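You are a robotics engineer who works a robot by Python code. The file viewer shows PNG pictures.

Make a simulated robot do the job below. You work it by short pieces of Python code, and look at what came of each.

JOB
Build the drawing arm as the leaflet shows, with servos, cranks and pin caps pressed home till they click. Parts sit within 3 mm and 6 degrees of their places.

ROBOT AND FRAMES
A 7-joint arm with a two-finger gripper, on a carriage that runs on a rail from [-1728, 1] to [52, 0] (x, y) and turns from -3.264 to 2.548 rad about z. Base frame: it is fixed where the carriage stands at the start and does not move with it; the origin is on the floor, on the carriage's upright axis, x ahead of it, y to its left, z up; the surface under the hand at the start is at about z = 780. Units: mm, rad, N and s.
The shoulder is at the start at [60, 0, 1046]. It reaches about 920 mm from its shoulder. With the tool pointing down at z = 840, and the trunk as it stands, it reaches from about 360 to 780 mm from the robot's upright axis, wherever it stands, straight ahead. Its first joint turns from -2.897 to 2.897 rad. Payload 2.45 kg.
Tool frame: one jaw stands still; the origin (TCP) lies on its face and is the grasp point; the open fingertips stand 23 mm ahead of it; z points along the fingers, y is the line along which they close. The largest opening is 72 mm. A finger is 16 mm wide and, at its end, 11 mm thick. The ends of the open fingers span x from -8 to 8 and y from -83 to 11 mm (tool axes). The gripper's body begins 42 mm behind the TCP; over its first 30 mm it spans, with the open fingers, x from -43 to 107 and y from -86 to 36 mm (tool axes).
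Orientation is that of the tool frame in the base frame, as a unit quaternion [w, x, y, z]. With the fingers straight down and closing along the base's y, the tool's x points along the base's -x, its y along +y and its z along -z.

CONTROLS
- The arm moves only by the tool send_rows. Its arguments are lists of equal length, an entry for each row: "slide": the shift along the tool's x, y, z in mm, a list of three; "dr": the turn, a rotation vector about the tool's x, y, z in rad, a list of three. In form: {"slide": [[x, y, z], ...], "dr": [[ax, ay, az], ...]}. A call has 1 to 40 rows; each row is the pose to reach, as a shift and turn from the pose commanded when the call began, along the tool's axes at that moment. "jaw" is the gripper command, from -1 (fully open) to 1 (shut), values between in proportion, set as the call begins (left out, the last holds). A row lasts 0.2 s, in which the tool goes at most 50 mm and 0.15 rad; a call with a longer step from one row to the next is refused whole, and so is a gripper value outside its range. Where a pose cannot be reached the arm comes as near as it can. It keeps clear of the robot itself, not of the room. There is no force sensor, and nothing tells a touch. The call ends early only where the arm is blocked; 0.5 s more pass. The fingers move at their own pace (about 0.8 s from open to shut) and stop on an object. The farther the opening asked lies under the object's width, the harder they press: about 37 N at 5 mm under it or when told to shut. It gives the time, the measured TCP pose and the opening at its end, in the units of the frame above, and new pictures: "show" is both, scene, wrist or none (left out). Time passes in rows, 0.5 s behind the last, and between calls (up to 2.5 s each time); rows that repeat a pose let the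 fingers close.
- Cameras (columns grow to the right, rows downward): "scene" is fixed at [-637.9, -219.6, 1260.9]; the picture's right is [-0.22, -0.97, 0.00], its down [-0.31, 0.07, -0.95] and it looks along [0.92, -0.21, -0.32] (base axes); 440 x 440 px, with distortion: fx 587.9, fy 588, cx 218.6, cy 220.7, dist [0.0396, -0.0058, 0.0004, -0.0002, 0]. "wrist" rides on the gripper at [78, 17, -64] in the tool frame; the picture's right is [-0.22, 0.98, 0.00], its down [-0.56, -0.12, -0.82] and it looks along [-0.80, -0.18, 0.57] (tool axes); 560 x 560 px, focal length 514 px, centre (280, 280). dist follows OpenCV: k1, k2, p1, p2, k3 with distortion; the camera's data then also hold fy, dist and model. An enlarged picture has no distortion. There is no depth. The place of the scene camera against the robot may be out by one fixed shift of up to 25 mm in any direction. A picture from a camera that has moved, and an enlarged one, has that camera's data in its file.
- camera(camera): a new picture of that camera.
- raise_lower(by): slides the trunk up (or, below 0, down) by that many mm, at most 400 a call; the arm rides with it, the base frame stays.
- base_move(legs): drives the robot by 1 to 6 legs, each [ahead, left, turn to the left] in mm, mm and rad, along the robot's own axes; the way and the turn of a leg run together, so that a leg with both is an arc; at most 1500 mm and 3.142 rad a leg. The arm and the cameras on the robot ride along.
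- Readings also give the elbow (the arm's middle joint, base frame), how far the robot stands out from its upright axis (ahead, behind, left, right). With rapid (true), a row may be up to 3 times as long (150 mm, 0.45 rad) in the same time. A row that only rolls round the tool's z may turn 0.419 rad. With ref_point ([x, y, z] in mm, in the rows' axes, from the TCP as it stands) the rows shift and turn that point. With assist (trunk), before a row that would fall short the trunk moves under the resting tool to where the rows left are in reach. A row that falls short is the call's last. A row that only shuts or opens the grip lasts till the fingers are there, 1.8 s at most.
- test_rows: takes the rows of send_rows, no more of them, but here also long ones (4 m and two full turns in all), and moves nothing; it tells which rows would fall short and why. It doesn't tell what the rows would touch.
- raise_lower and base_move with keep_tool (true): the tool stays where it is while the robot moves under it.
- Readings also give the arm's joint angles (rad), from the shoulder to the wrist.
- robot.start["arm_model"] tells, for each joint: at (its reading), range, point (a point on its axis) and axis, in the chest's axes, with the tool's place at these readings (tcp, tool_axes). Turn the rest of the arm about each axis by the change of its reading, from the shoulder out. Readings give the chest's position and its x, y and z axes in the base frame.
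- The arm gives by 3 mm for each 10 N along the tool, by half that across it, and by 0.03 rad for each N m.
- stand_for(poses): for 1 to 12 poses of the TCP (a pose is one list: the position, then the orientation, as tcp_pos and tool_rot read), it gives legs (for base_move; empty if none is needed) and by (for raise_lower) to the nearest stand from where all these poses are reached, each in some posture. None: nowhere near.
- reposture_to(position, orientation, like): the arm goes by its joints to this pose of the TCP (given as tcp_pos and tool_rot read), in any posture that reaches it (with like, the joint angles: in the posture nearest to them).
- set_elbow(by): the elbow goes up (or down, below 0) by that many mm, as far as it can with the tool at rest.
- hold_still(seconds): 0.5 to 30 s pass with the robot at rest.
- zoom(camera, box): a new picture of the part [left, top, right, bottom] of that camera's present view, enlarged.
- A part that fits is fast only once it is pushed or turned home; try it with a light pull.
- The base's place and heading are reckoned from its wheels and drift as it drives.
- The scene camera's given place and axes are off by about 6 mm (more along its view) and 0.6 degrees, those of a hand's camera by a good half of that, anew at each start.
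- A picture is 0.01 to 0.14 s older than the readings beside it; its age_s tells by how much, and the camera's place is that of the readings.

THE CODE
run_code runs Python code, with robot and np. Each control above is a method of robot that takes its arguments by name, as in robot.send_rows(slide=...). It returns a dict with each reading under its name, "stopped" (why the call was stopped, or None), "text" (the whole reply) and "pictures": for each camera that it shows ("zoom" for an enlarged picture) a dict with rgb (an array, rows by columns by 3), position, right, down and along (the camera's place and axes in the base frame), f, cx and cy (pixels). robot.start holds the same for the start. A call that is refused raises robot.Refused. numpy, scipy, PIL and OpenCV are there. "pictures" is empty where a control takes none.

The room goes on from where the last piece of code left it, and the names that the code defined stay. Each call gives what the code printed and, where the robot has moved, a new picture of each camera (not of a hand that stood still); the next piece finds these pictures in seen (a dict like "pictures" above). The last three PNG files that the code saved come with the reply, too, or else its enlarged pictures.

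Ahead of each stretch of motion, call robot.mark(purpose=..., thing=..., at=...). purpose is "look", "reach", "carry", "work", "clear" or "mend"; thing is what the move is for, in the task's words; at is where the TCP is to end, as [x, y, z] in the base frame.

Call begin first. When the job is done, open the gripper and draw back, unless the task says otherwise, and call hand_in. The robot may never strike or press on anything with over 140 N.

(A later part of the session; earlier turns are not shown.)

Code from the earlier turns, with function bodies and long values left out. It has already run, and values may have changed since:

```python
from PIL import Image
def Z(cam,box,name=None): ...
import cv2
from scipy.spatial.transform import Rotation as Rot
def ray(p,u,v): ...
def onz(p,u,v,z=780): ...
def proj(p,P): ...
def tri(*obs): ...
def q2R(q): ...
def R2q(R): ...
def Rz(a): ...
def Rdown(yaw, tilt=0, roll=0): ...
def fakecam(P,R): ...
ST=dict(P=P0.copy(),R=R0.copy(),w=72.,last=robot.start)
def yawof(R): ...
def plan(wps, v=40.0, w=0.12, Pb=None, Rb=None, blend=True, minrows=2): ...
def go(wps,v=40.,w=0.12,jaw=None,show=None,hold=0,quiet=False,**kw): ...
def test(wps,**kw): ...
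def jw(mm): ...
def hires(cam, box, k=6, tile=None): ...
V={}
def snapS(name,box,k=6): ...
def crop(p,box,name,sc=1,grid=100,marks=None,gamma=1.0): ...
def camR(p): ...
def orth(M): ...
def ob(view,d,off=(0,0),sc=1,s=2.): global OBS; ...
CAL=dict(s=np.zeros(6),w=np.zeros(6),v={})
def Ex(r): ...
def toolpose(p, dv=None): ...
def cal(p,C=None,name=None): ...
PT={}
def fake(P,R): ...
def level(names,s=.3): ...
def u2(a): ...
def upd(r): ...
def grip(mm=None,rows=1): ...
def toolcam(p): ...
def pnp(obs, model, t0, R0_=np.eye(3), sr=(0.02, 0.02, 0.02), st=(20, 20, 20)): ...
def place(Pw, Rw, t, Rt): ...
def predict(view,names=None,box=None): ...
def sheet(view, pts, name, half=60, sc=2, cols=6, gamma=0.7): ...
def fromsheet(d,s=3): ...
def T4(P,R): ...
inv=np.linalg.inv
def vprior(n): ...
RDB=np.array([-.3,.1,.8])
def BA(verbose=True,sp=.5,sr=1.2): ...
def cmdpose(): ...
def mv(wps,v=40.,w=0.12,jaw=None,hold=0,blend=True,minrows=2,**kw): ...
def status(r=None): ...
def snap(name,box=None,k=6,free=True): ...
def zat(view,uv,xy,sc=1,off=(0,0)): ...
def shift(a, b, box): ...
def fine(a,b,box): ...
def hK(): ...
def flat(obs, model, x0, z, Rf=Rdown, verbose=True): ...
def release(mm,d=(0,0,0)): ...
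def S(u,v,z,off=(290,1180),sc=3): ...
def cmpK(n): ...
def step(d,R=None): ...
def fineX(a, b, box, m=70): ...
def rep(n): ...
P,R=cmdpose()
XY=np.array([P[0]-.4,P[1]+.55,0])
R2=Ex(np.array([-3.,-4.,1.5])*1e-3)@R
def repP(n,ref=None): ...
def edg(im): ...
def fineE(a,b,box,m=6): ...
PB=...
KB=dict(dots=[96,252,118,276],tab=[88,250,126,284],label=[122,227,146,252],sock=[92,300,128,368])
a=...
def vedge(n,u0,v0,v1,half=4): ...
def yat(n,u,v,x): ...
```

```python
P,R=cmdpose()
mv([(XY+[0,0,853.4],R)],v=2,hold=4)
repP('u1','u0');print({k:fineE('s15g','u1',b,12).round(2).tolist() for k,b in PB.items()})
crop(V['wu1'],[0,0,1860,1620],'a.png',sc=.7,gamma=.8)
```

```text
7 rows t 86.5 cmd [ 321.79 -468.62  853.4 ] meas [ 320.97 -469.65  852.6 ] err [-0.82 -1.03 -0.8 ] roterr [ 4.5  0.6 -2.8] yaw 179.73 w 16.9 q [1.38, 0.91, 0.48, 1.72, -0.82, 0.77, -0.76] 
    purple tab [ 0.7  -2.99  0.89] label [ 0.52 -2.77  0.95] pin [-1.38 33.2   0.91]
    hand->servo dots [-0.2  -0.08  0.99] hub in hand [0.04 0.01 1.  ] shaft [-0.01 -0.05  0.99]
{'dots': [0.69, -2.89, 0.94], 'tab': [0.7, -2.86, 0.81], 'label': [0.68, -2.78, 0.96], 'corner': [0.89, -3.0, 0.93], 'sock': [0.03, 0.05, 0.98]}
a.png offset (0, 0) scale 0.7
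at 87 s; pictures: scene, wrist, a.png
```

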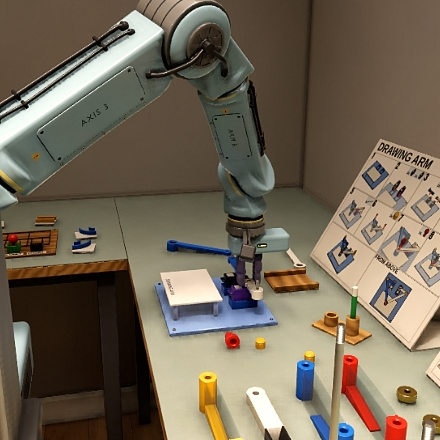

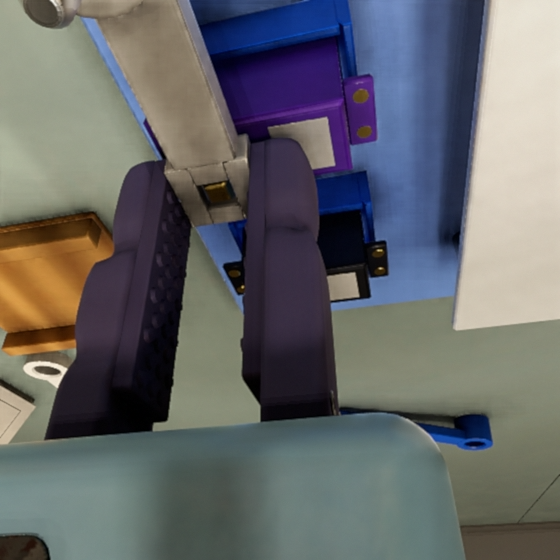

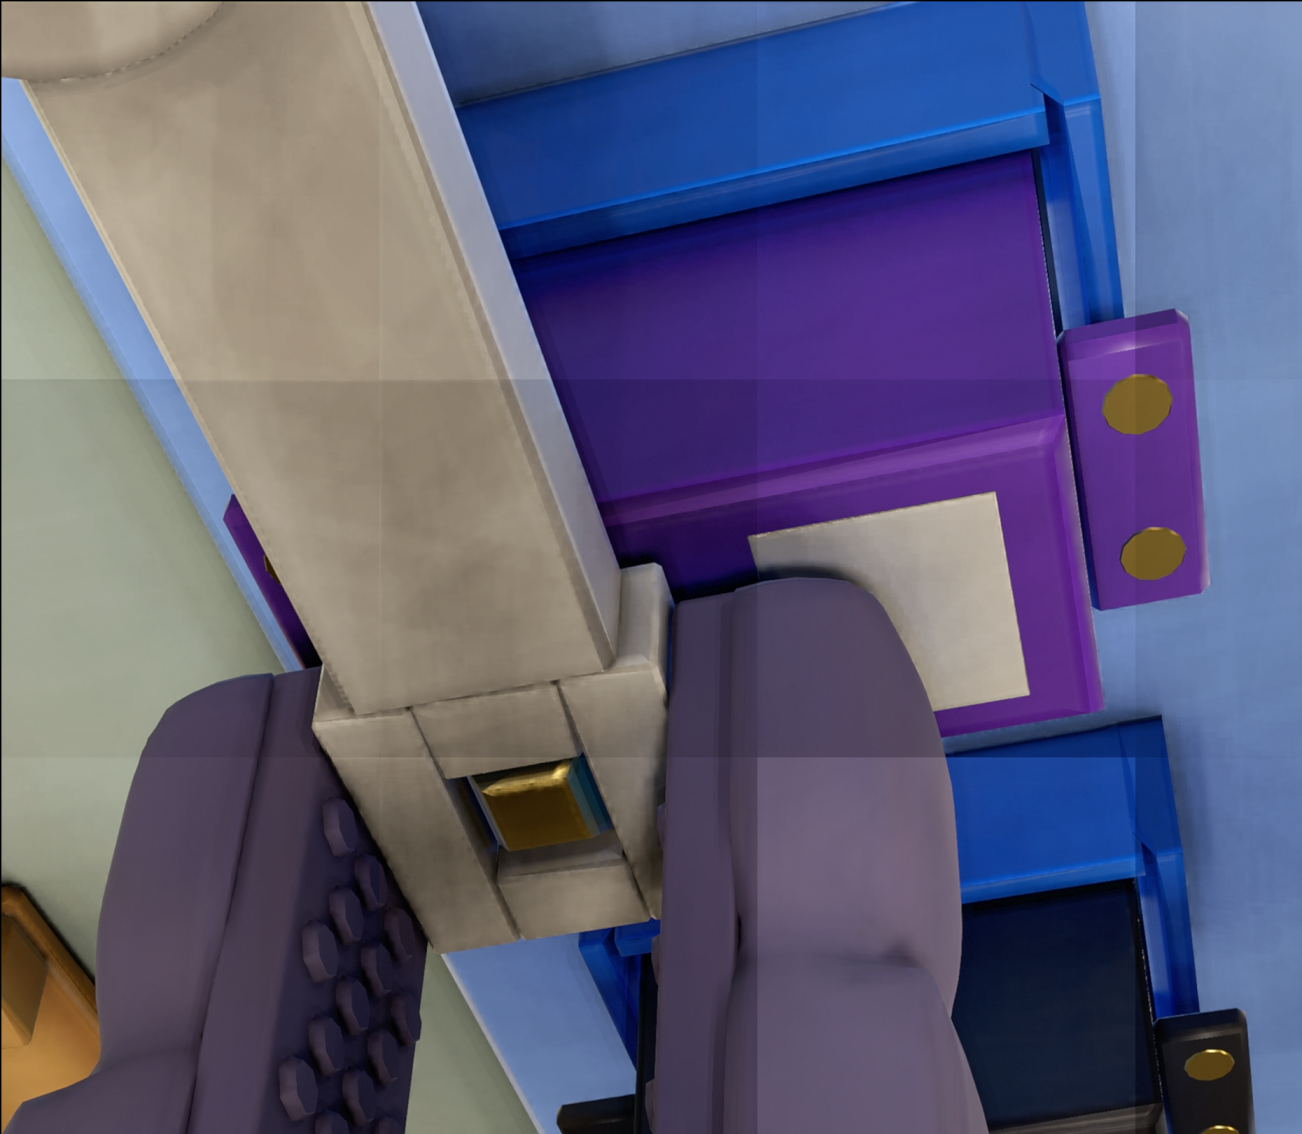

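```python
P,R=cmdpose()
robot.mark(purpose='mend',thing='purple servo',at=[XY[0],XY[1],855.5])
XY=XY+[0,.2,0]
mv([(XY+[0,0,876],R)],v=9)
mv([(XY+[0,0,855.3],R)],v=7,hold=2)
repP('u2');print({k:fineE('s15g','u2',b,20).round(2).tolist() for k,b in PB.items()})
release(30,(0,.9,0))
repP('u3');print({k:fineE('s15g','u3',b,20).round(2).tolist() for k,b in PB.items()})
crop(V['wu3'],[0,0,1860,1620],'a.png',sc=.7,gamma=.8);crop(V['u3'],[0,0,480,540],'b.png',sc=2.5,gamma=.7)
```

```text
5 rows t 87.7 cmd [ 321.79 -468.42  876.  ] meas [ 322.02 -468.03  876.87] err [0.23 0.39 0.87] roterr [ 4.5 -2.5 -3.4] yaw 179.69 w 16.9 q [1.4, 0.87, 0.5, 1.73, -0.8, 0.81, -0.79] 
7 rows t 89.2 cmd [ 321.79 -468.42  855.3 ] meas [ 321.63 -467.98  854.63] err [-0.16  0.44 -0.67] roterr [ 4.7 -0.3 -5. ] yaw 179.60 w 16.9 q [1.38, 0.9, 0.48, 1.73, -0.81, 0.77, -0.76] 
    purple tab [-1.04 -8.2   0.86] label [-1.17 -8.15  0.96] pin [-3.27 27.37  0.91]
{'dots': [-0.97, -8.14, 0.94], 'tab': [-0.97, -8.14, 0.77], 'label': [-1.01, -8.18, 0.96], 'corner': [-0.92, -8.34, 0.89], 'sock': [-0.04, 0.07, 0.95]}
t 90.0 cmd [ 321.79 -467.52  855.3 ] meas [ 321.65 -467.72  855.03] err [-0.14 -0.2  -0.27] roterr [ 0.2 -0.6 -3.6] yaw 179.68 w 29.8 q [1.38, 0.9, 0.47, 1.73, -0.81, 0.76, -0.75] 
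    purple tab [ 5.35 -3.98  0.67] label [ 18.86 -69.7    0.78] pin [-74.47 -83.96   0.59]
{'dots': [5.58, -3.85, 0.72], 'tab': [4.8, -6.45, 0.57], 'label': [7.48, -2.18, 0.7], 'corner': [6.03, -5.88, 0.9], 'sock': [0.01, 0.08, 0.91]}
a.png offset (0, 0) scale 0.7
b.png offset (0, 0) scale 2.5
at 90 s; pictures: scene, wrist, a.png, b.png
```

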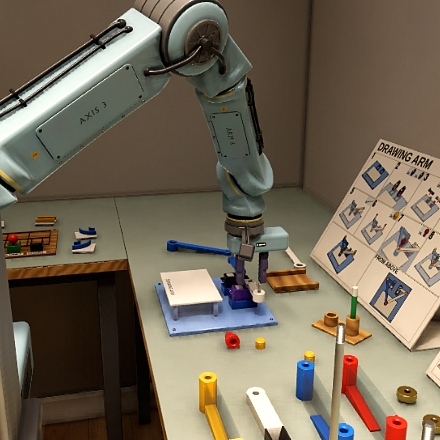

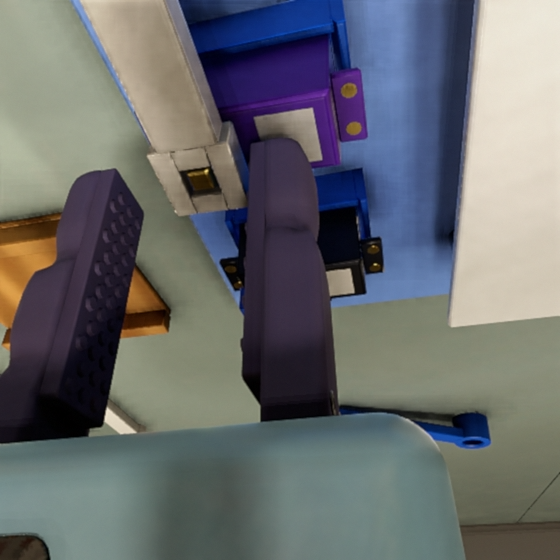

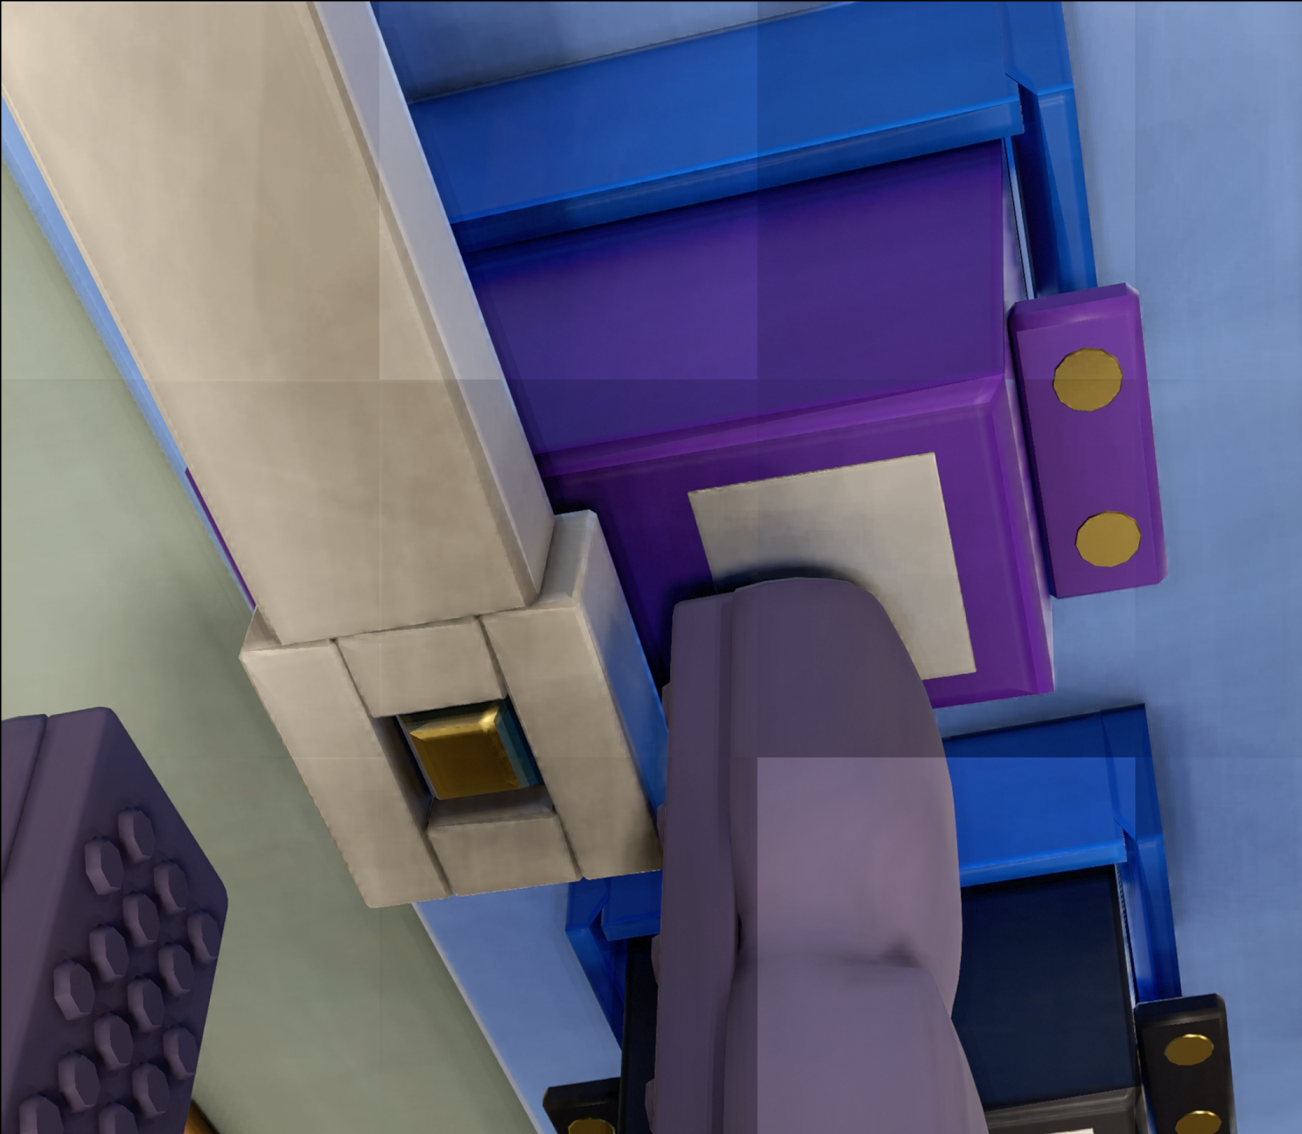

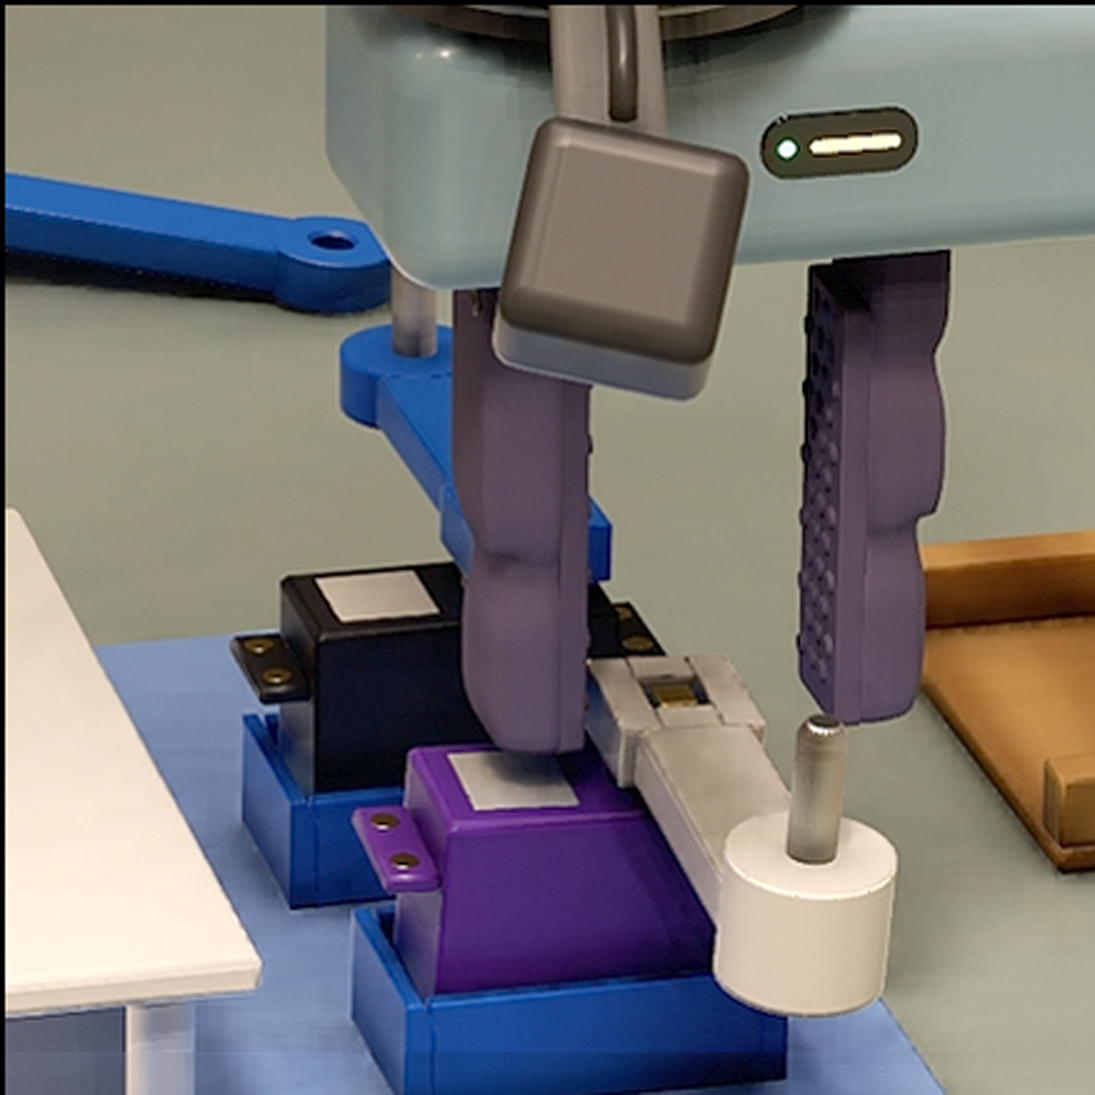

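```python
P,R=cmdpose();XY=np.array([322.3,-465.5,0])
robot.mark(purpose='work',thing='purple servo',at=[XY[0],XY[1],847.2])
mv([(XY+[0,0,852],R),(XY+[0,0,843.2],R)],v=3,hold=2)
snapS('u4',[205,235,278,308]);snap('wu4',[90,0,400,270],free=False);print({k:fineE('s15g','u4',b,20).round(2).tolist() for k,b in PB.items()})
crop(V['wu4'],[0,0,1860,1620],'a.png',sc=.7,gamma=.8);crop(V['u4'],[0,0,480,540],'b.png',sc=2.5,gamma=.7)
```

```text
8 rows t 91.7 cmd [ 322.3 -465.5  843.2] meas [ 322.54 -464.06  847.87] err [0.24 1.44 4.67] roterr [ 0.8 -3.1 -2.4] yaw 179.75 w 29.8 q [1.37, 0.91, 0.47, 1.74, -0.81, 0.74, -0.74] 
{'dots': [0.04, 0.23, 0.92], 'tab': [0.03, 0.24, 0.92], 'label': [-9.94, 1.2, 0.44], 'corner': [0.11, 0.31, 0.95], 'sock': [0.03, 0.02, 0.98]}
a.png offset (0, 0) scale 0.7
b.png offset (0, 0) scale 2.5
at 92 s; pictures: scene, wrist, a.png, b.png
```

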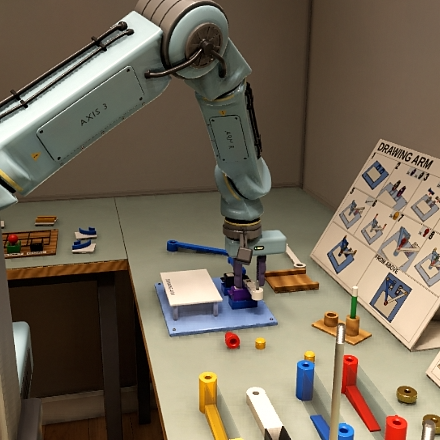

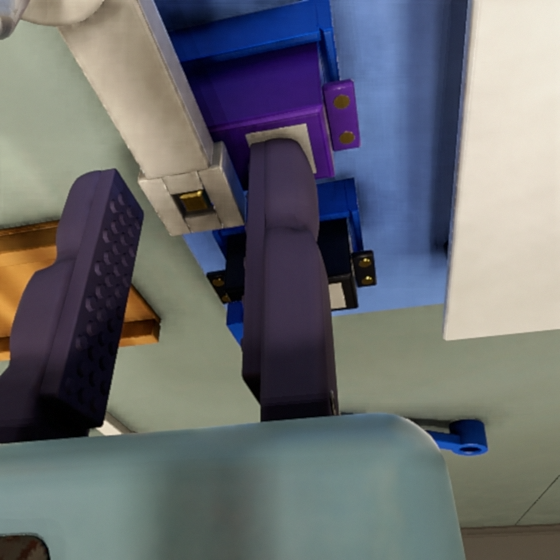

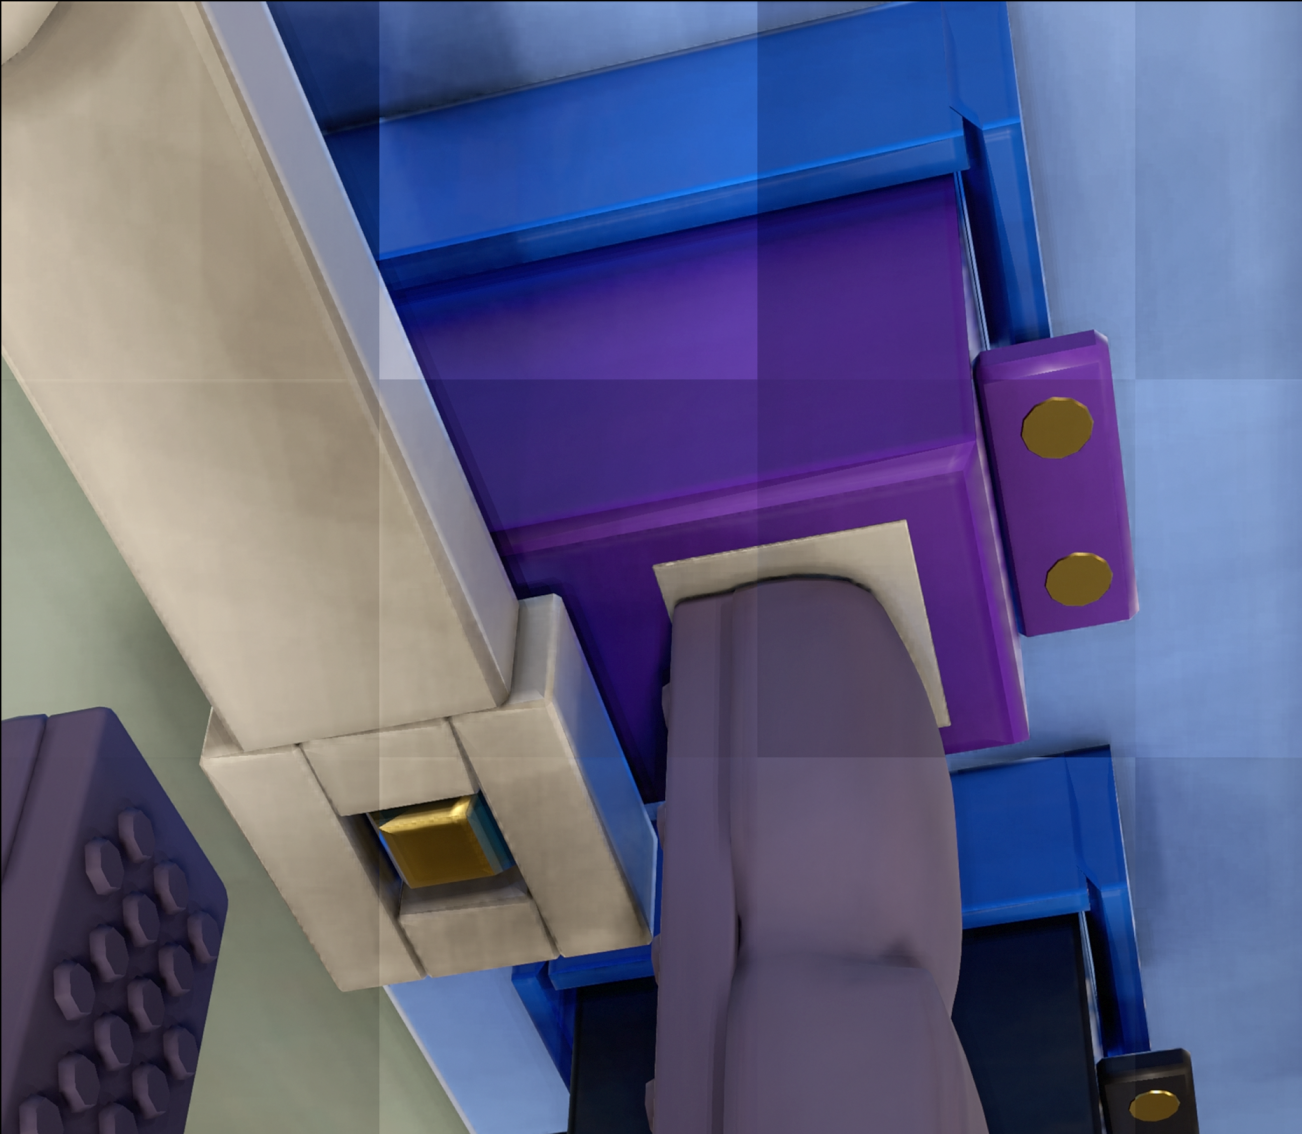

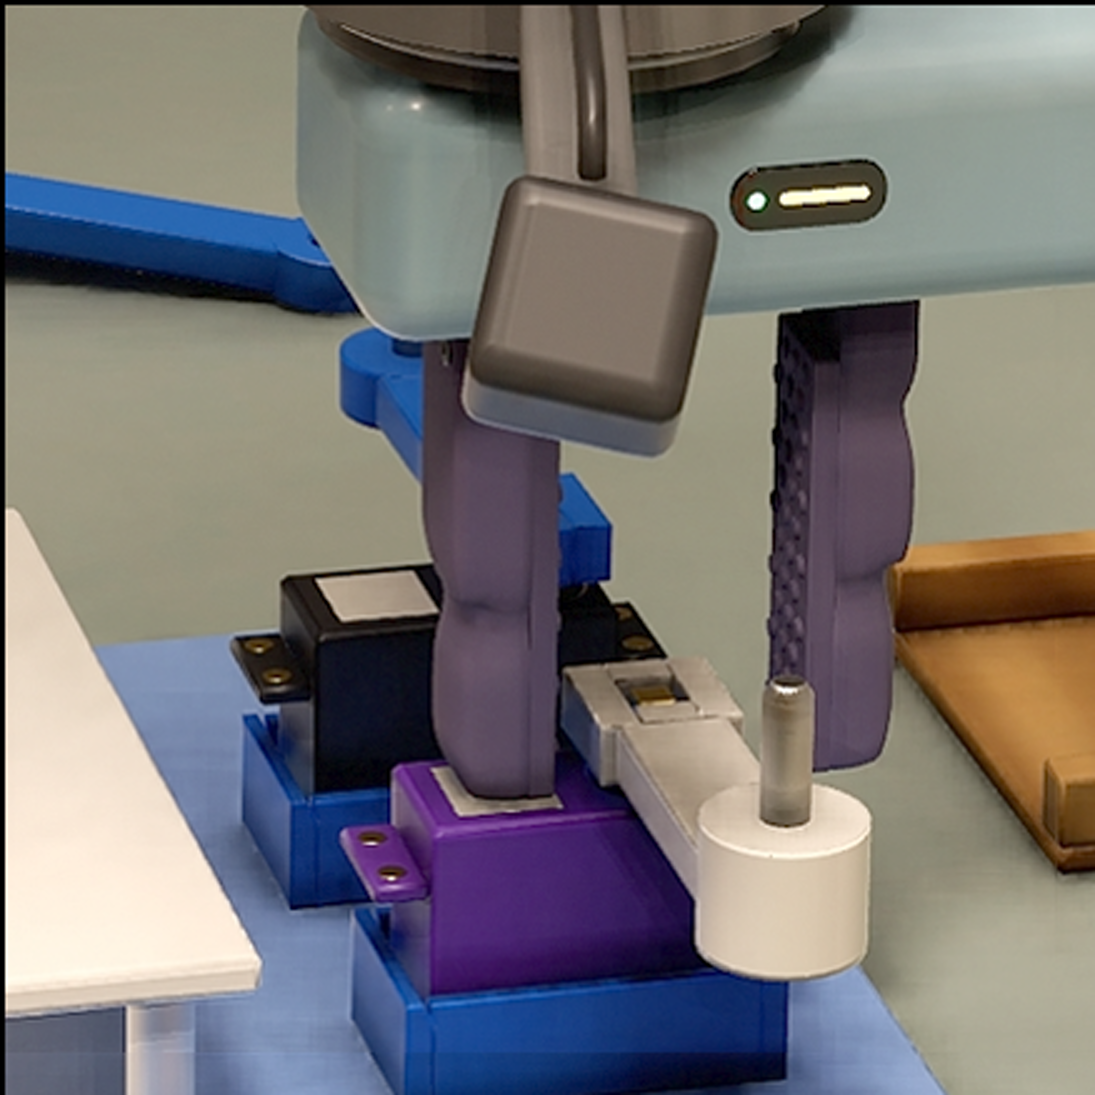

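```python
P,R=cmdpose()
robot.mark(purpose='clear',thing='purple servo',at=[XY[0],XY[1],885])
mv([(XY+[0,0,885],R)],v=16,hold=1)
snapS('u5',[205,235,278,308]);print({k:fineE('s15g','u5',b,20).round(2).tolist() for k,b in PB.items()});print({k:fineE('s15g','u5',b,20).round(2).tolist() for k,b in KB.items()})
print('pin',fineE('u4','u5',[300,268,332,300]),'boss',fineE('u4','u5',[276,340,352,394]))
p=snap('w27')
crop(V['u5'],[0,0,480,540],'b.png',sc=3,gamma=.7);crop(p,[0,0,3360,2640],'a.png',sc=.5,gamma=.7)
```

```text
6 rows t 93.1 cmd [ 322.3 -465.5  885. ] meas [ 322.12 -465.58  885.45] err [-0.18 -0.08  0.45] roterr [-1.7  2.  -3.4] yaw 179.69 w 29.8 q [1.4, 0.85, 0.52, 1.74, -0.81, 0.83, -0.78] 
{'dots': [0.05, 0.07, 0.98], 'tab': [0.01, 0.08, 0.97], 'label': [0.04, 0.08, 0.99], 'corner': [0.02, 0.13, 0.99], 'sock': [0.02, 0.04, 0.98]}
{'dots': [0.21, 0.11, 0.94], 'tab': [0.09, 0.04, 0.97], 'label': [0.11, 0.02, 0.98], 'sock': [0.05, 0.01, 0.98]}
pin [-0.39 -1.8   0.73] boss [-0.25 -1.54  0.96]
b.png offset (0, 0) scale 3
a.png offset (0, 0) scale 0.5
at 93 s; pictures: scene, wrist, b.png, a.png
```

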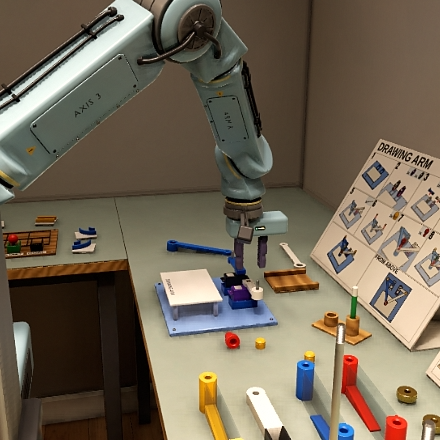

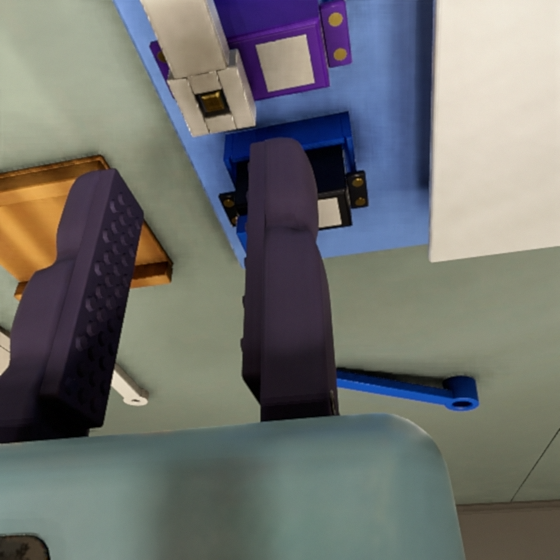

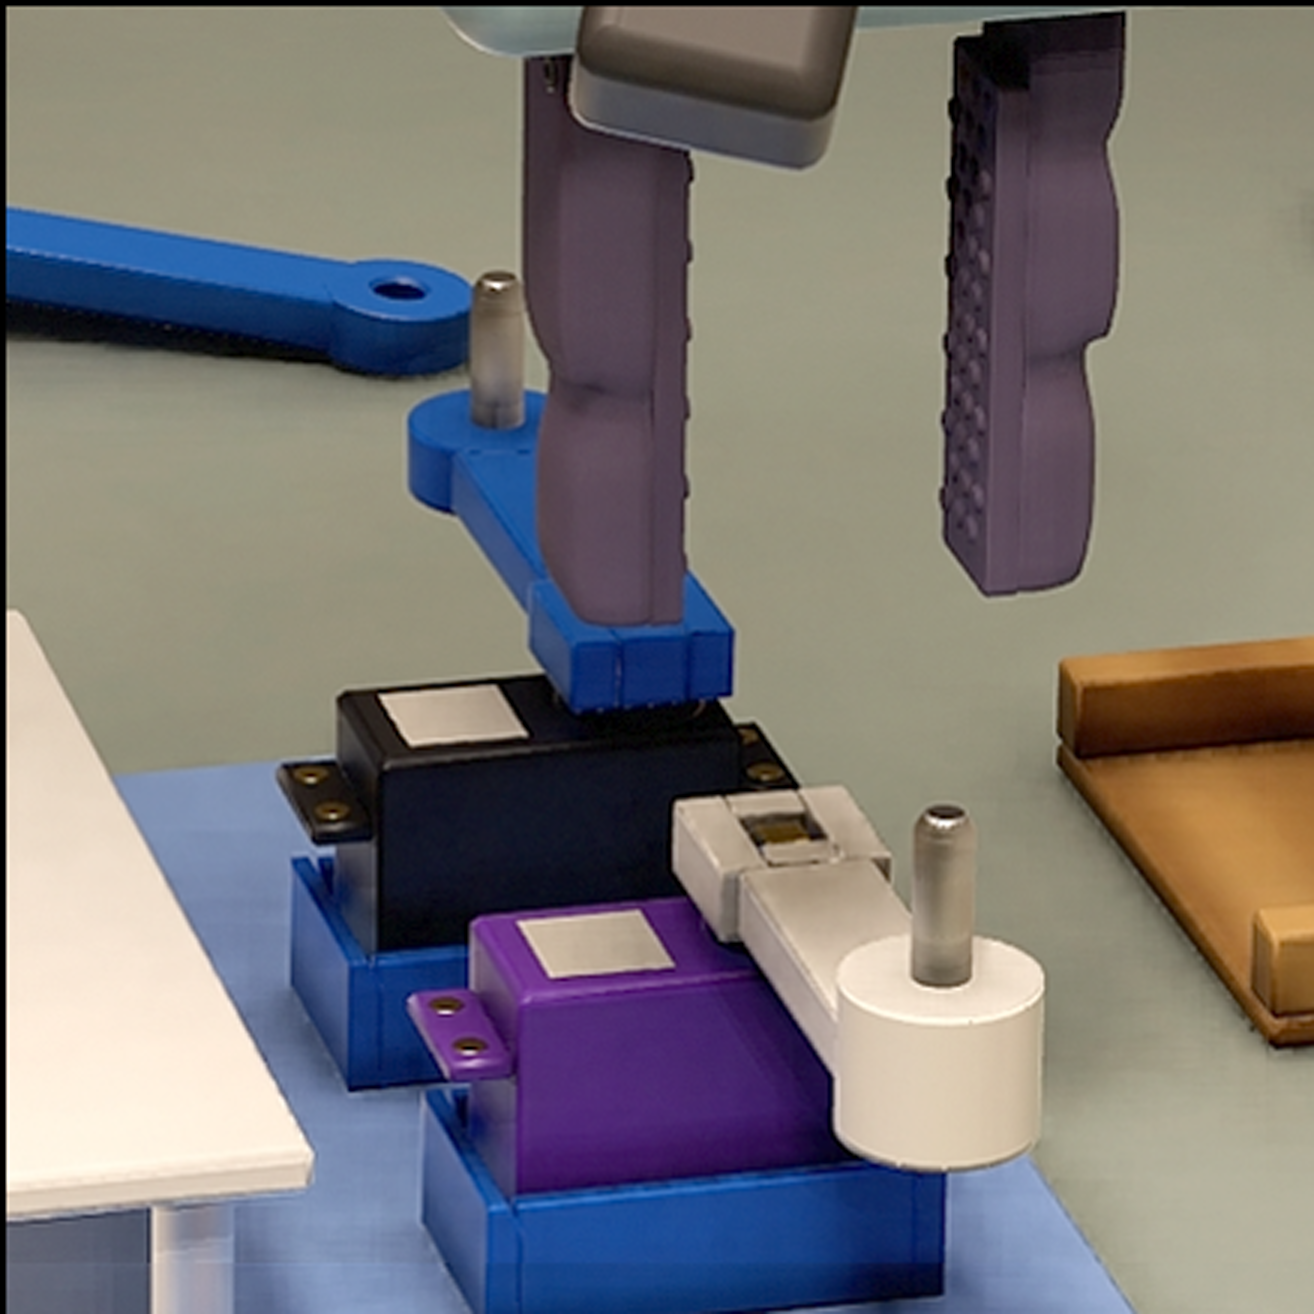

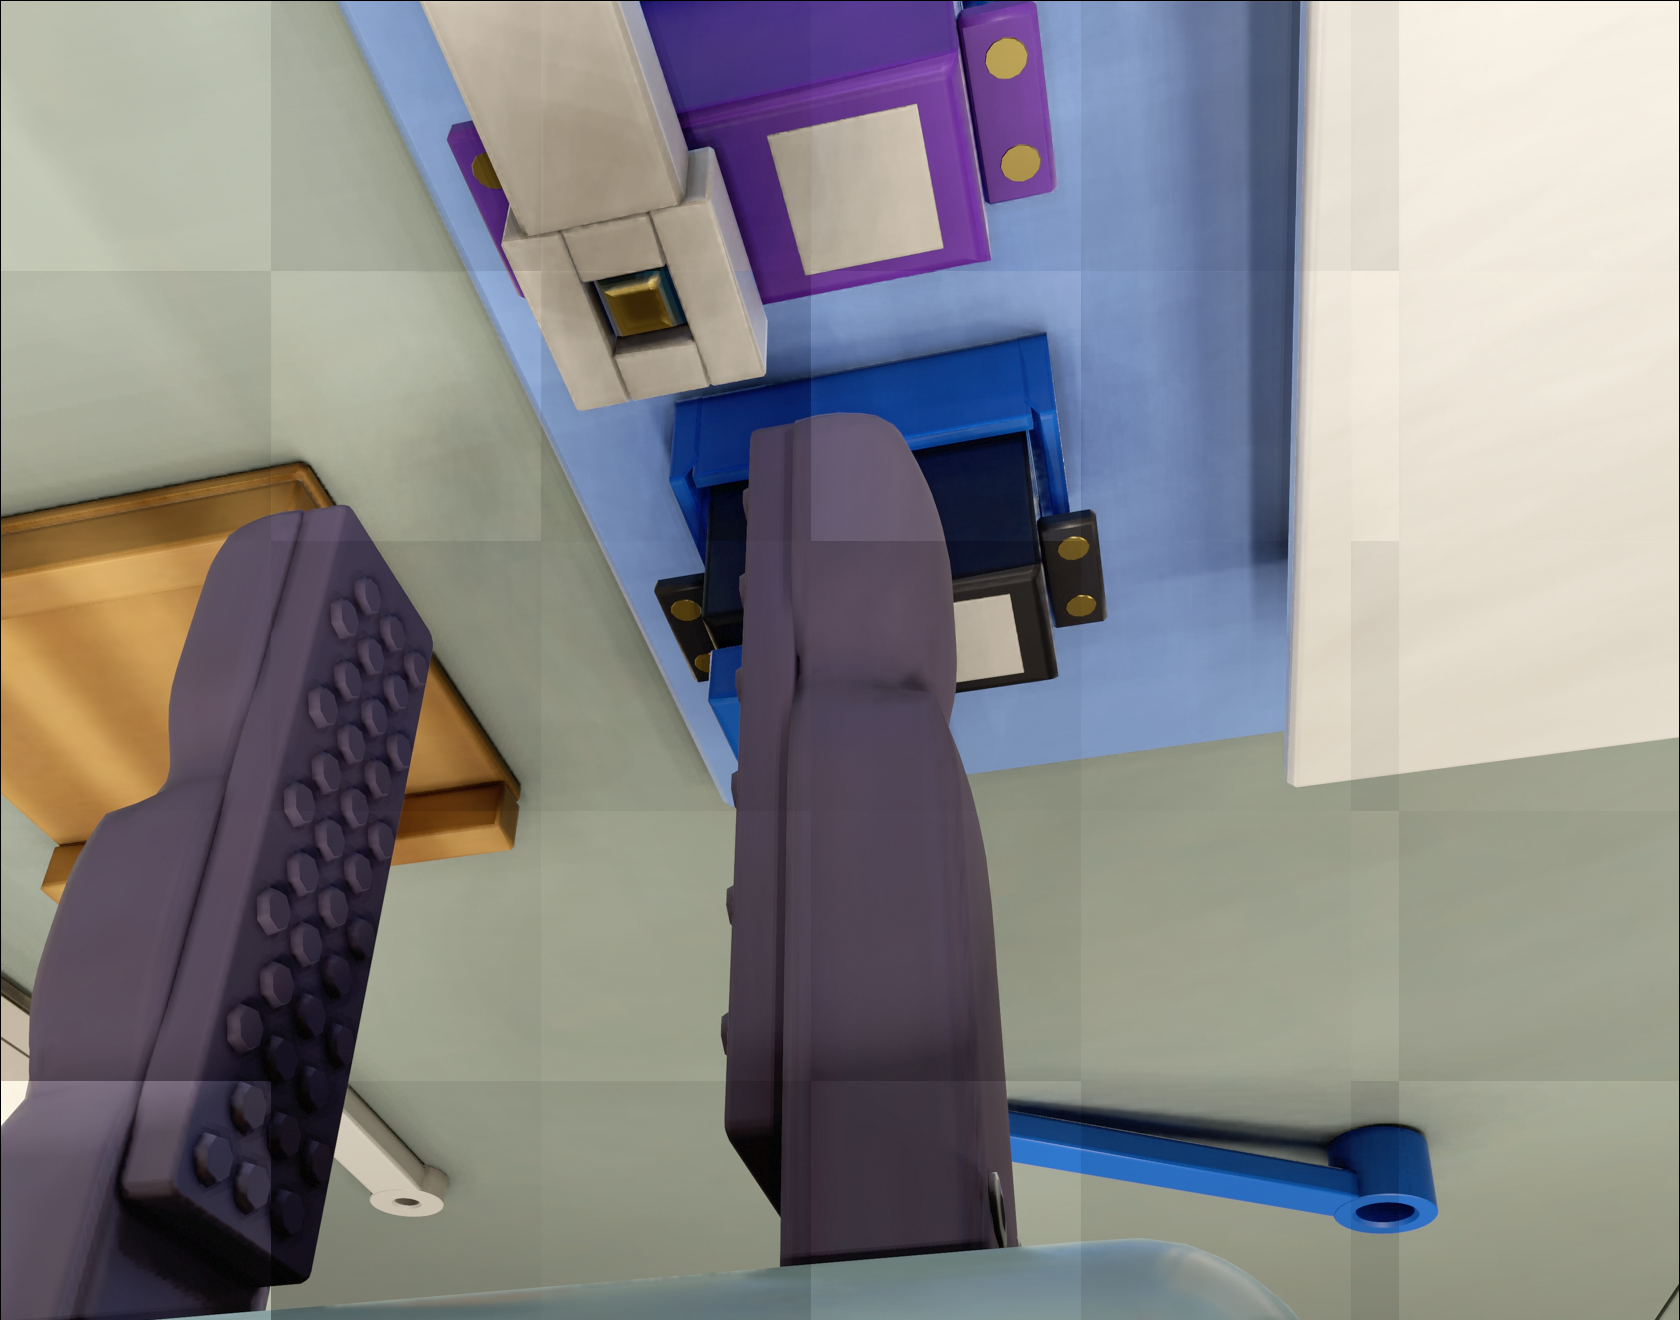

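```python
ob('w27',dict(Pl1=(943,248),Pl2=(806,275),Pl3=(767,135),Pl4=(917,104),Kl1=(1024,672),Kl4=(1009,594),Kd4=(686,609),Pd1=(1021,163),Pd2=(1006,58),Kd1=(1081,605),Kd2=(1073,547),bboss=(1386,1213),wsm=(407,1202),BbNL=(1046,333),BbNR=(676,403)),(0,0),.5,3)
BA(False)
cS=cal('u5')
bsm=onz(cS,401/3,288/3,789.0);bb=PT['bboss'];print('blue',bsm,bb,np.linalg.norm(bb-bsm),np.degrees(np.arctan2(*(bb-bsm)[1::-1])))
print('white',PT['wsm'],PT['wring'],np.linalg.norm(PT['wsm']-PT['wring']),np.degrees(np.arctan2(*(PT['wring']-PT['wsm'])[1::-1])))
KS=PT['Kshaft'];print(KS,'blue pin',zat('u5',(498,277),KS[:2]+[55,0],3),'white pin',zat('u5',(944,810),KS[:2]+[-115,0],3))
print('paper',[PT[k] for k in('papFL','papFR','papNL','papNR')])
def pose(P,R): return [float(x) for x in P]+R2q(R)
db=(bb-bsm)/np.linalg.norm(bb-bsm);dw=(PT['wring']-PT['wsm']);dw/=np.linalg.norm(dw)
cands={}
for s in(22,45,65,100):
    cands['blue%d'%s]=pose(bsm+db*s+[0,0,16],Rdown(65));cands['white%d'%s]=pose(PT['wsm']+dw*s+[0,0,16],Rdown(176))
for k,p_ in cands.items():
    try: print(k,np.round(p_[:3]),robot.stand_for(poses=[p_])['text'].replace('\n','; '))
    except Exception as e: print(k,'ERR',e)
```

```text
cost 61.1 n 344 scene [11.04 16.97  7.94 15.6   1.55 -3.74] wrist [0.34 4.52 0.44 2.95 8.4  3.8 ] sd [0.2  0.18 0.24 0.93 0.96 0.98]
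blue [ 597.42 -505.39  789.  ] [ 650.7  -387.45  800.51] 129.9256066344184 65.68799310671783
white [ 614.2  -647.14  788.08] [ 484.31 -638.62  787.88] 130.17464479626685 176.2474419340905
[ 381.71 -477.52  835.27] blue pin [ 436.91 -476.76  852.31] white pin [ 266.69 -477.61  860.85]
paper [array([ 419.9 , -328.1 ,  824.63]), array([ 420.34, -419.1 ,  824.54]), array([ 278.36, -327.78,  824.6 ]), array([ 277.93, -418.46,  824.56])]
blue22 [ 606. -485.  807.] legs: [[49.7, 0.0, 0.0]]; by: 0.0
white22 [ 592. -646.  804.] legs: None; by: None
blue45 [ 616. -465.  809.] legs: [[49.7, 0.0, 0.0]]; by: 0.0
white45 [ 569. -644.  804.] legs: None; by: None
blue65 [ 624. -446.  811.] legs: [[49.7, 0.0, 0.0]]; by: 0.0
white65 [ 549. -643.  804.] legs: None; by: None
blue100 [ 638. -415.  814.] legs: [[49.7, 0.0, 0.0]]; by: 0.0
white100 [ 514. -641.  804.] legs: None; by: None
at 93 s; pictures: scene, wrist
```

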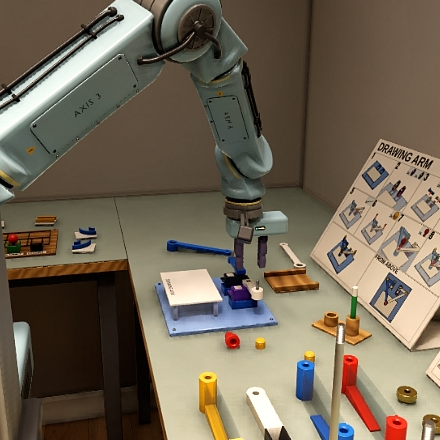

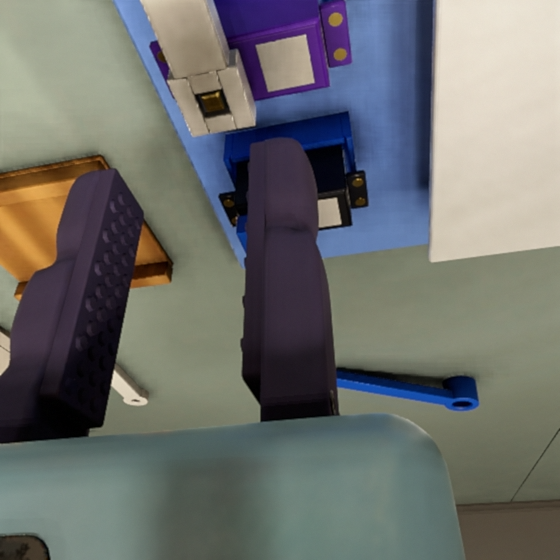

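```python
AM=robot.start['arm_model'];q0=np.array(AM['at']);APt=np.array(AM['point']);AAx=np.array(AM['axis']);AAx/=np.linalg.norm(AAx,axis=1)[:,None];QR=np.array(AM['range'])
T0=T4(AM['tcp'],orth(np.array(AM['tool_axes']).T))
def FK(q,chest=None,pts=False):
    T=np.eye(4) if chest is None else chest.copy();J=[]
    for i in range(7):
        J.append(T[:3,:3]@APt[i]+T[:3,3])
        Rj=Ex(AAx[i]*(q[i]-q0[i]));T=T@T4(APt[i]-Rj@APt[i],Rj)
    return (T@T0,np.array(J)) if pts else T@T0
def chestT(r=None):
    r=r or ST['last'];return T4(r['chest position'],np.array(r['chest axes']).T)
Tn,J=FK(np.array(ST['last']['joint angles']),chestT(),True);print(Tn[:3,3],ST['Pr'],J)
for q4 in(.035,.2,.3,.4,.5,.6,.72,.9):
    q=q0.copy();q[3]=q4;_,J=FK(q,pts=True);print(q4,np.linalg.norm(J[5]-J[1]))
Wt=(inv(T0)@np.append(APt[5],1))[:3];print('wrist in tool',Wt)
def dist(P,R,sh): return np.linalg.norm(np.array(P)+R@Wt-sh)
for nm,sh in dict(now=np.array([61.2,1,1045]),fwd=np.array([111,1,1045]),turn=np.array([51+42,1-42,1045])).items():
    print(nm)
    for s in(22,45,65,100):
        print('  s',s,'blue',[round(dist(bsm+db*s+[0,0,16]+Rdown(245.7)[:,1]*6,Rdown(245.7,t),sh)) for t in(-20,0,20)],[round(dist(bsm+db*s+[0,0,16]+Rdown(65.7)[:,1]*6,Rdown(65.7,t),sh)) for t in(-20,0,20)],
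          'white',[round(dist(PT['wsm']+dw*s+[0,0,-7]+Rdown(176)[:,1]*6-23*Rdown(176,t)[:,2],Rdown(176,t),sh)) for t in(0,-15,-25,-35,-45)])
```

```text
[ 323.02 -466.3   884.05] [ 322.7 -466.4  885. ] [[  60.22   -0.98  876.21]
 [  60.2    -1.   1044.61]
 [  75.58  -90.87 1125.32]
 [ 133.81 -319.12 1288.72]
 [ 199.72 -386.98 1231.54]
 [ 321.77 -465.36 1065.65]
 [ 322.33 -465.71  995.65]]
0.035 731.1758898870642
0.2 733.9885730739121
0.3 733.2930080285246
0.4 730.7872199359693
0.5 726.4777059095875
0.6 720.3756474429782
0.72 710.709661886582
0.9 691.4958988414327
wrist in tool [  -0.05    0.06 -181.6 ]
now
  s 22 blue [749, 727, 712] [724, 739, 760] white [835, 800, 779, 762, 749]
  s 45 blue [741, 720, 707] [719, 732, 752] white [819, 785, 765, 749, 737]
  s 65 blue [734, 715, 703] [715, 727, 745] white [806, 772, 753, 737, 726]
  s 100 blue [723, 707, 698] [710, 719, 735] white [783, 751, 733, 718, 708]
fwd
  s 22 blue [716, 691, 673] [685, 702, 727] white [804, 771, 752, 736, 725]
  s 45 blue [706, 683, 667] [679, 695, 717] white [789, 757, 739, 724, 713]
  s 65 blue [698, 677, 663] [674, 689, 710] white [776, 745, 728, 714, 704]
  s 100 blue [686, 667, 656] [668, 679, 697] white [755, 726, 709, 697, 688]
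turn
  s 22 blue [697, 676, 662] [673, 687, 708] white [782, 747, 727, 710, 698]
  s 45 blue [689, 669, 657] [669, 681, 700] white [766, 732, 713, 697, 685]
  s 65 blue [682, 664, 654] [666, 676, 694] white [753, 720, 701, 686, 675]
  s 100 blue [672, 657, 650] [662, 669, 683] white [731, 699, 681, 667, 657]
at 93 s; pictures: none, as the robot has not moved
```

```python
def testseq(wps,shift=(0,0,0),Pb=None,Rb=None):
    if Pb is None: Pb,Rb=cmdpose()
    sl=[(Rb.T@(np.array(p)-np.array(shift)-Pb)).tolist() for p,_ in wps];dr=[Rot.from_matrix(Rb.T@R).as_rotvec().tolist() for _,R in wps]
    print(robot.test_rows(slide=sl,dr=dr)['text'])
BP=np.array([436.9,-476.9,0]);WP=np.array([266.7,-477.6,0])
mid=(BP+WP)/2;h=np.sqrt(130**2-(np.linalg.norm(BP-WP)/2)**2);e=(BP-WP)/np.linalg.norm(BP-WP);CJ=mid+h*np.array([-e[1],e[0],0]);print(CJ)
yB=np.degrees(np.arctan2(*(BP-CJ)[1::-1]));yW=np.degrees(np.arctan2(*(CJ-WP)[1::-1]));print(yB,yW)
Rbp=Rdown(245.7,-4.9);Rbq=Rdown(yB);Rwp=Rdown(176.2,-20);Rwq=Rdown(yW,-20)
Pbp=bsm+db*22+Rbp@[0,7,-16];Pbq=BP+[0,0,843]+Rbq@[-22,5.5,-16]
Pwp=PT['wsm']+dw*105+[0,0,-4]+Rwp@[0,7,-23];Pwq=CJ+[0,0,847]-25*u2(yW)+Rwq@[0,5.5,-23]
up=np.array([0,0,50.])
seq=[(Pbp+up,Rbp),(Pbp,Rbp),(Pbp+2*up,Rdown(270)),(Pbq+up,Rbq),(Pbq,Rbq)]
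testseq(seq,(54,0,0))
testseq(seq+[(Pbq+up,Rbq),((Pbq+Pwp)/2+up,Rdown(245,-10)),(Pwp+up,Rwp),(Pwp,Rwp),(Pwp+2*up,Rdown(160,-20)),(Pwq+up,Rwq),(Pwq,Rwq)],(54,0,0))
print(dist(Pwp,Rwp,np.array([115,1,1045])),dist(Pbp,Rbp,np.array([115,1,1045])))
```

```text
[ 351.4  -378.98    0.  ]
-48.87344233170165 49.344732807870635
every row is in reach
every row is in reach
711.9086262275129 693.308234928952
at 93 s; pictures: scene, wrist
```

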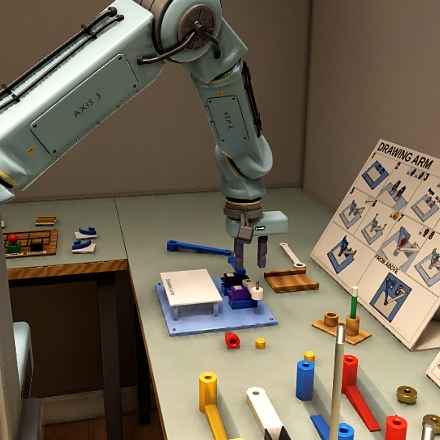

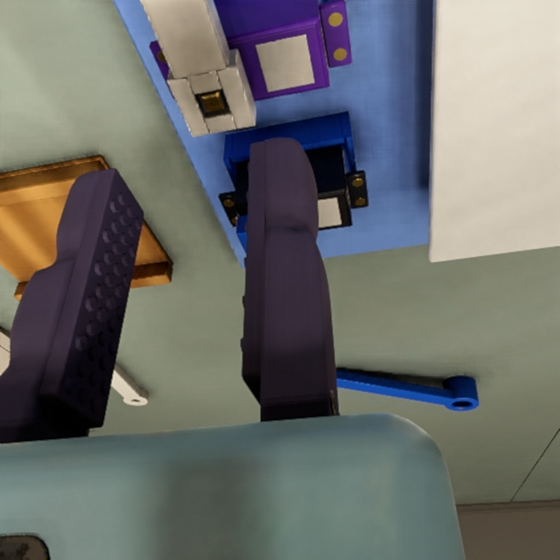

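```python
import inspect
print(RDB, CAL['s'], CAL['w'])
print(list(V.keys()))
print({k:np.round(v,1).tolist() for k,v in PT.items()})
p=snapS('t0',[60,120,440,400],k=3)
from PIL import Image
Image.fromarray(p['rgb']).save('a.png');print(p['rgb'].shape)
```

```text
[-0.3  0.1  0.8] [11.04 16.97  7.94 15.6   1.55 -3.74] [0.34 4.52 0.44 2.95 8.4  3.8 ]
['w1', 's1', 's1g', 'w0', 'w2', 's2g', 'w3', 's3g', 'w4', 's4g', 'w5', 's5g', 'w6', 's6g', 's7g', 'w7', 's8g', 'w8', 'tmp', 'tmpw', 'ref', 'w9', 's9g', 'w10', 'w11', 's11g', 's12a', 'w12a', 's12b', 'w12b', 'w13', 's13g', 'w14', 's14g', 'w15', 's15g', 's16a', 'w16a', 's16b', 'w16b', 's17', 'w17', 'w16c', 's18a', 'w18a', 's18b', 'w18b', 's19a', 'w19a', 't0', 'wt0', 't1', 'wt1', 't2', 'wt2', 's20a', 'w20a', 's20b', 'w20b', 's20c', 'w20c', 'w21', 's21', 'w22', 's22', 's23a', 'ws23a', 's23b', 'ws23b', 'w24', 's24', 'w25', 's25', 'w25b', 'w26', 's26', 'u0', 'wu0', 'u1', 'wu1', 'u2', 'wu2', 'u3', 'wu3', 'u4', 'wu4', 'u5', 'w27']
{'bboss': [650.7, -387.5, 800.5], 'bpin': [161.7, -324.3, 806.0], 'lfBL': [537.0, -682.1, 785.8], 'lfBR': [117.3, -688.7, 785.6], 'lfTL': [541.3, -832.5, 1045.6], 'lfiBL': [527.9, -685.2, 792.0], 'lfiBR': [126.5, -690.8, 792.1], 'lfred': [226.4, -701.4, 813.6], 'lfyel': [196.2, -719.7, 844.5], 'papFL': [419.9, -328.1, 824.6], 'papFR': [420.3, -419.1, 824.5], 'papNL': [278.4, -327.8, 824.6], 'papNR': [277.9, -418.5, 824.6], 'pentop': [184.9, -619.6, 869.9], 'pshaft': [582.6, -311.5, 826.7], 'scrNL': [254.9, -329.5, 790.2], 'tube': [223.7, -598.9, 803.2], 'wpin': [121.9, -372.4, 813.4], 'wring': [484.3, -638.6, 787.9], 'BbFL': [395.7, -443.7, 788.4], 'BbNL': [367.8, -443.7, 788.5], 'BbNR': [368.0, -491.6, 788.5], 'BtFL': [395.6, -443.7, 803.2], 'BtFR': [395.7, -491.6, 803.3], 'BtNL': [367.7, -443.8, 803.2], 'BtNR':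 [367.8, -491.4, 803.4], 'PbFL': [335.8, -443.7, 788.5], 'PtFL': [335.5, -443.6, 803.2], 'PtFR': [335.7, -491.6, 803.4], 'PtNR': [307.9, -491.6, 803.4], 'kb1': [508.7, -522.0, 781.4], 'kb2': [492.1, -532.9, 781.4], 'kb3': [514.8, -566.2, 781.4], 'kd1': [502.4, -521.5, 808.7], 'kd2': [494.1, -527.1, 808.6], 'kl1': [508.5, -526.8, 816.4], 'kl2': [515.6, -537.5, 816.5], 'kl3': [504.0, -545.4, 816.4], 'kl4': [496.8, -534.6, 816.4], 'kshaft': [517.2, -552.4, 826.8], 'lfm': [327.1, -687.9, 792.1], 'lfs': [405.2, -691.0, 799.7], 'scrFR': [447.7, -501.7, 790.2], 'scrNR': [255.8, -501.6, 790.2], 'trFL': [451.5, -548.1, 793.9], 'wsm': [614.2, -647.1, 788.1], 'PbFR': [335.6, -491.7, 788.5], 'PiNR': [312.7, -486.8, 790.3], 'pd1': [552.9, -294.1, 808.8], 'pd2': [549.1, -303.3, 808.9], 'pl1': [560.8, -295.2, 816.4], 'pl2': [572.8, -300.0, 816.5], 'pl3': [567.6, -312.9, 816.4], 'pl4': [555.6, -308.1, 816.3], 'Kl1': [388.9, -451.7, 824.3], 'Kl2': [388.9, -464.8, 824.3], 'Kl3': [374.9, -464.6, 824.2], 'Kl4': [375.0, -451.6, 824.2], 'Kshaft': [381.7, -477.5, 835.3], 'PtNL': [307.8, -443.7, 802.9], 'bh1': [116.3, -321.2, 787.9], 'bh2': [118.2, -338.9, 788.0], 'bh3': [100.6, -340.7, 787.9], 'bh4': [98.9, -323.3, 788.3], 'wpost': [42.0, -410.1, 796.4], 'Kd4': [376.6, -491.4, 816.9], 'Pl1': [328.8, -451.7, 824.4], 'Pl2': [328.8, -464.6, 824.5], 'Pl4': [314.8, -451.6, 824.5], 'cap2': [126.8, -521.6, 794.3], 'PbNL': [308.0, -443.7, 788.4], 'PbNR': [308.2, -491.7, 788.4], 'cap1': [182.9, -459.1, 794.3], 'wh1': [151.7, -408.7, 788.3], 'wh2': [163.3, -395.1, 787.7], 'wh4': [165.5, -420.1, 788.3], 'Kd1': [386.9, -443.8, 816.7], 'Kd2': [376.8, -443.8, 816.8], 'Pd1': [326.8, -443.8, 816.9], 'Pd2': [316.8, -443.9, 816.8], 'Pl3': [314.9, -464.6, 824.2]}
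(840, 1140, 3)
at 93 s; pictures: a.png
```

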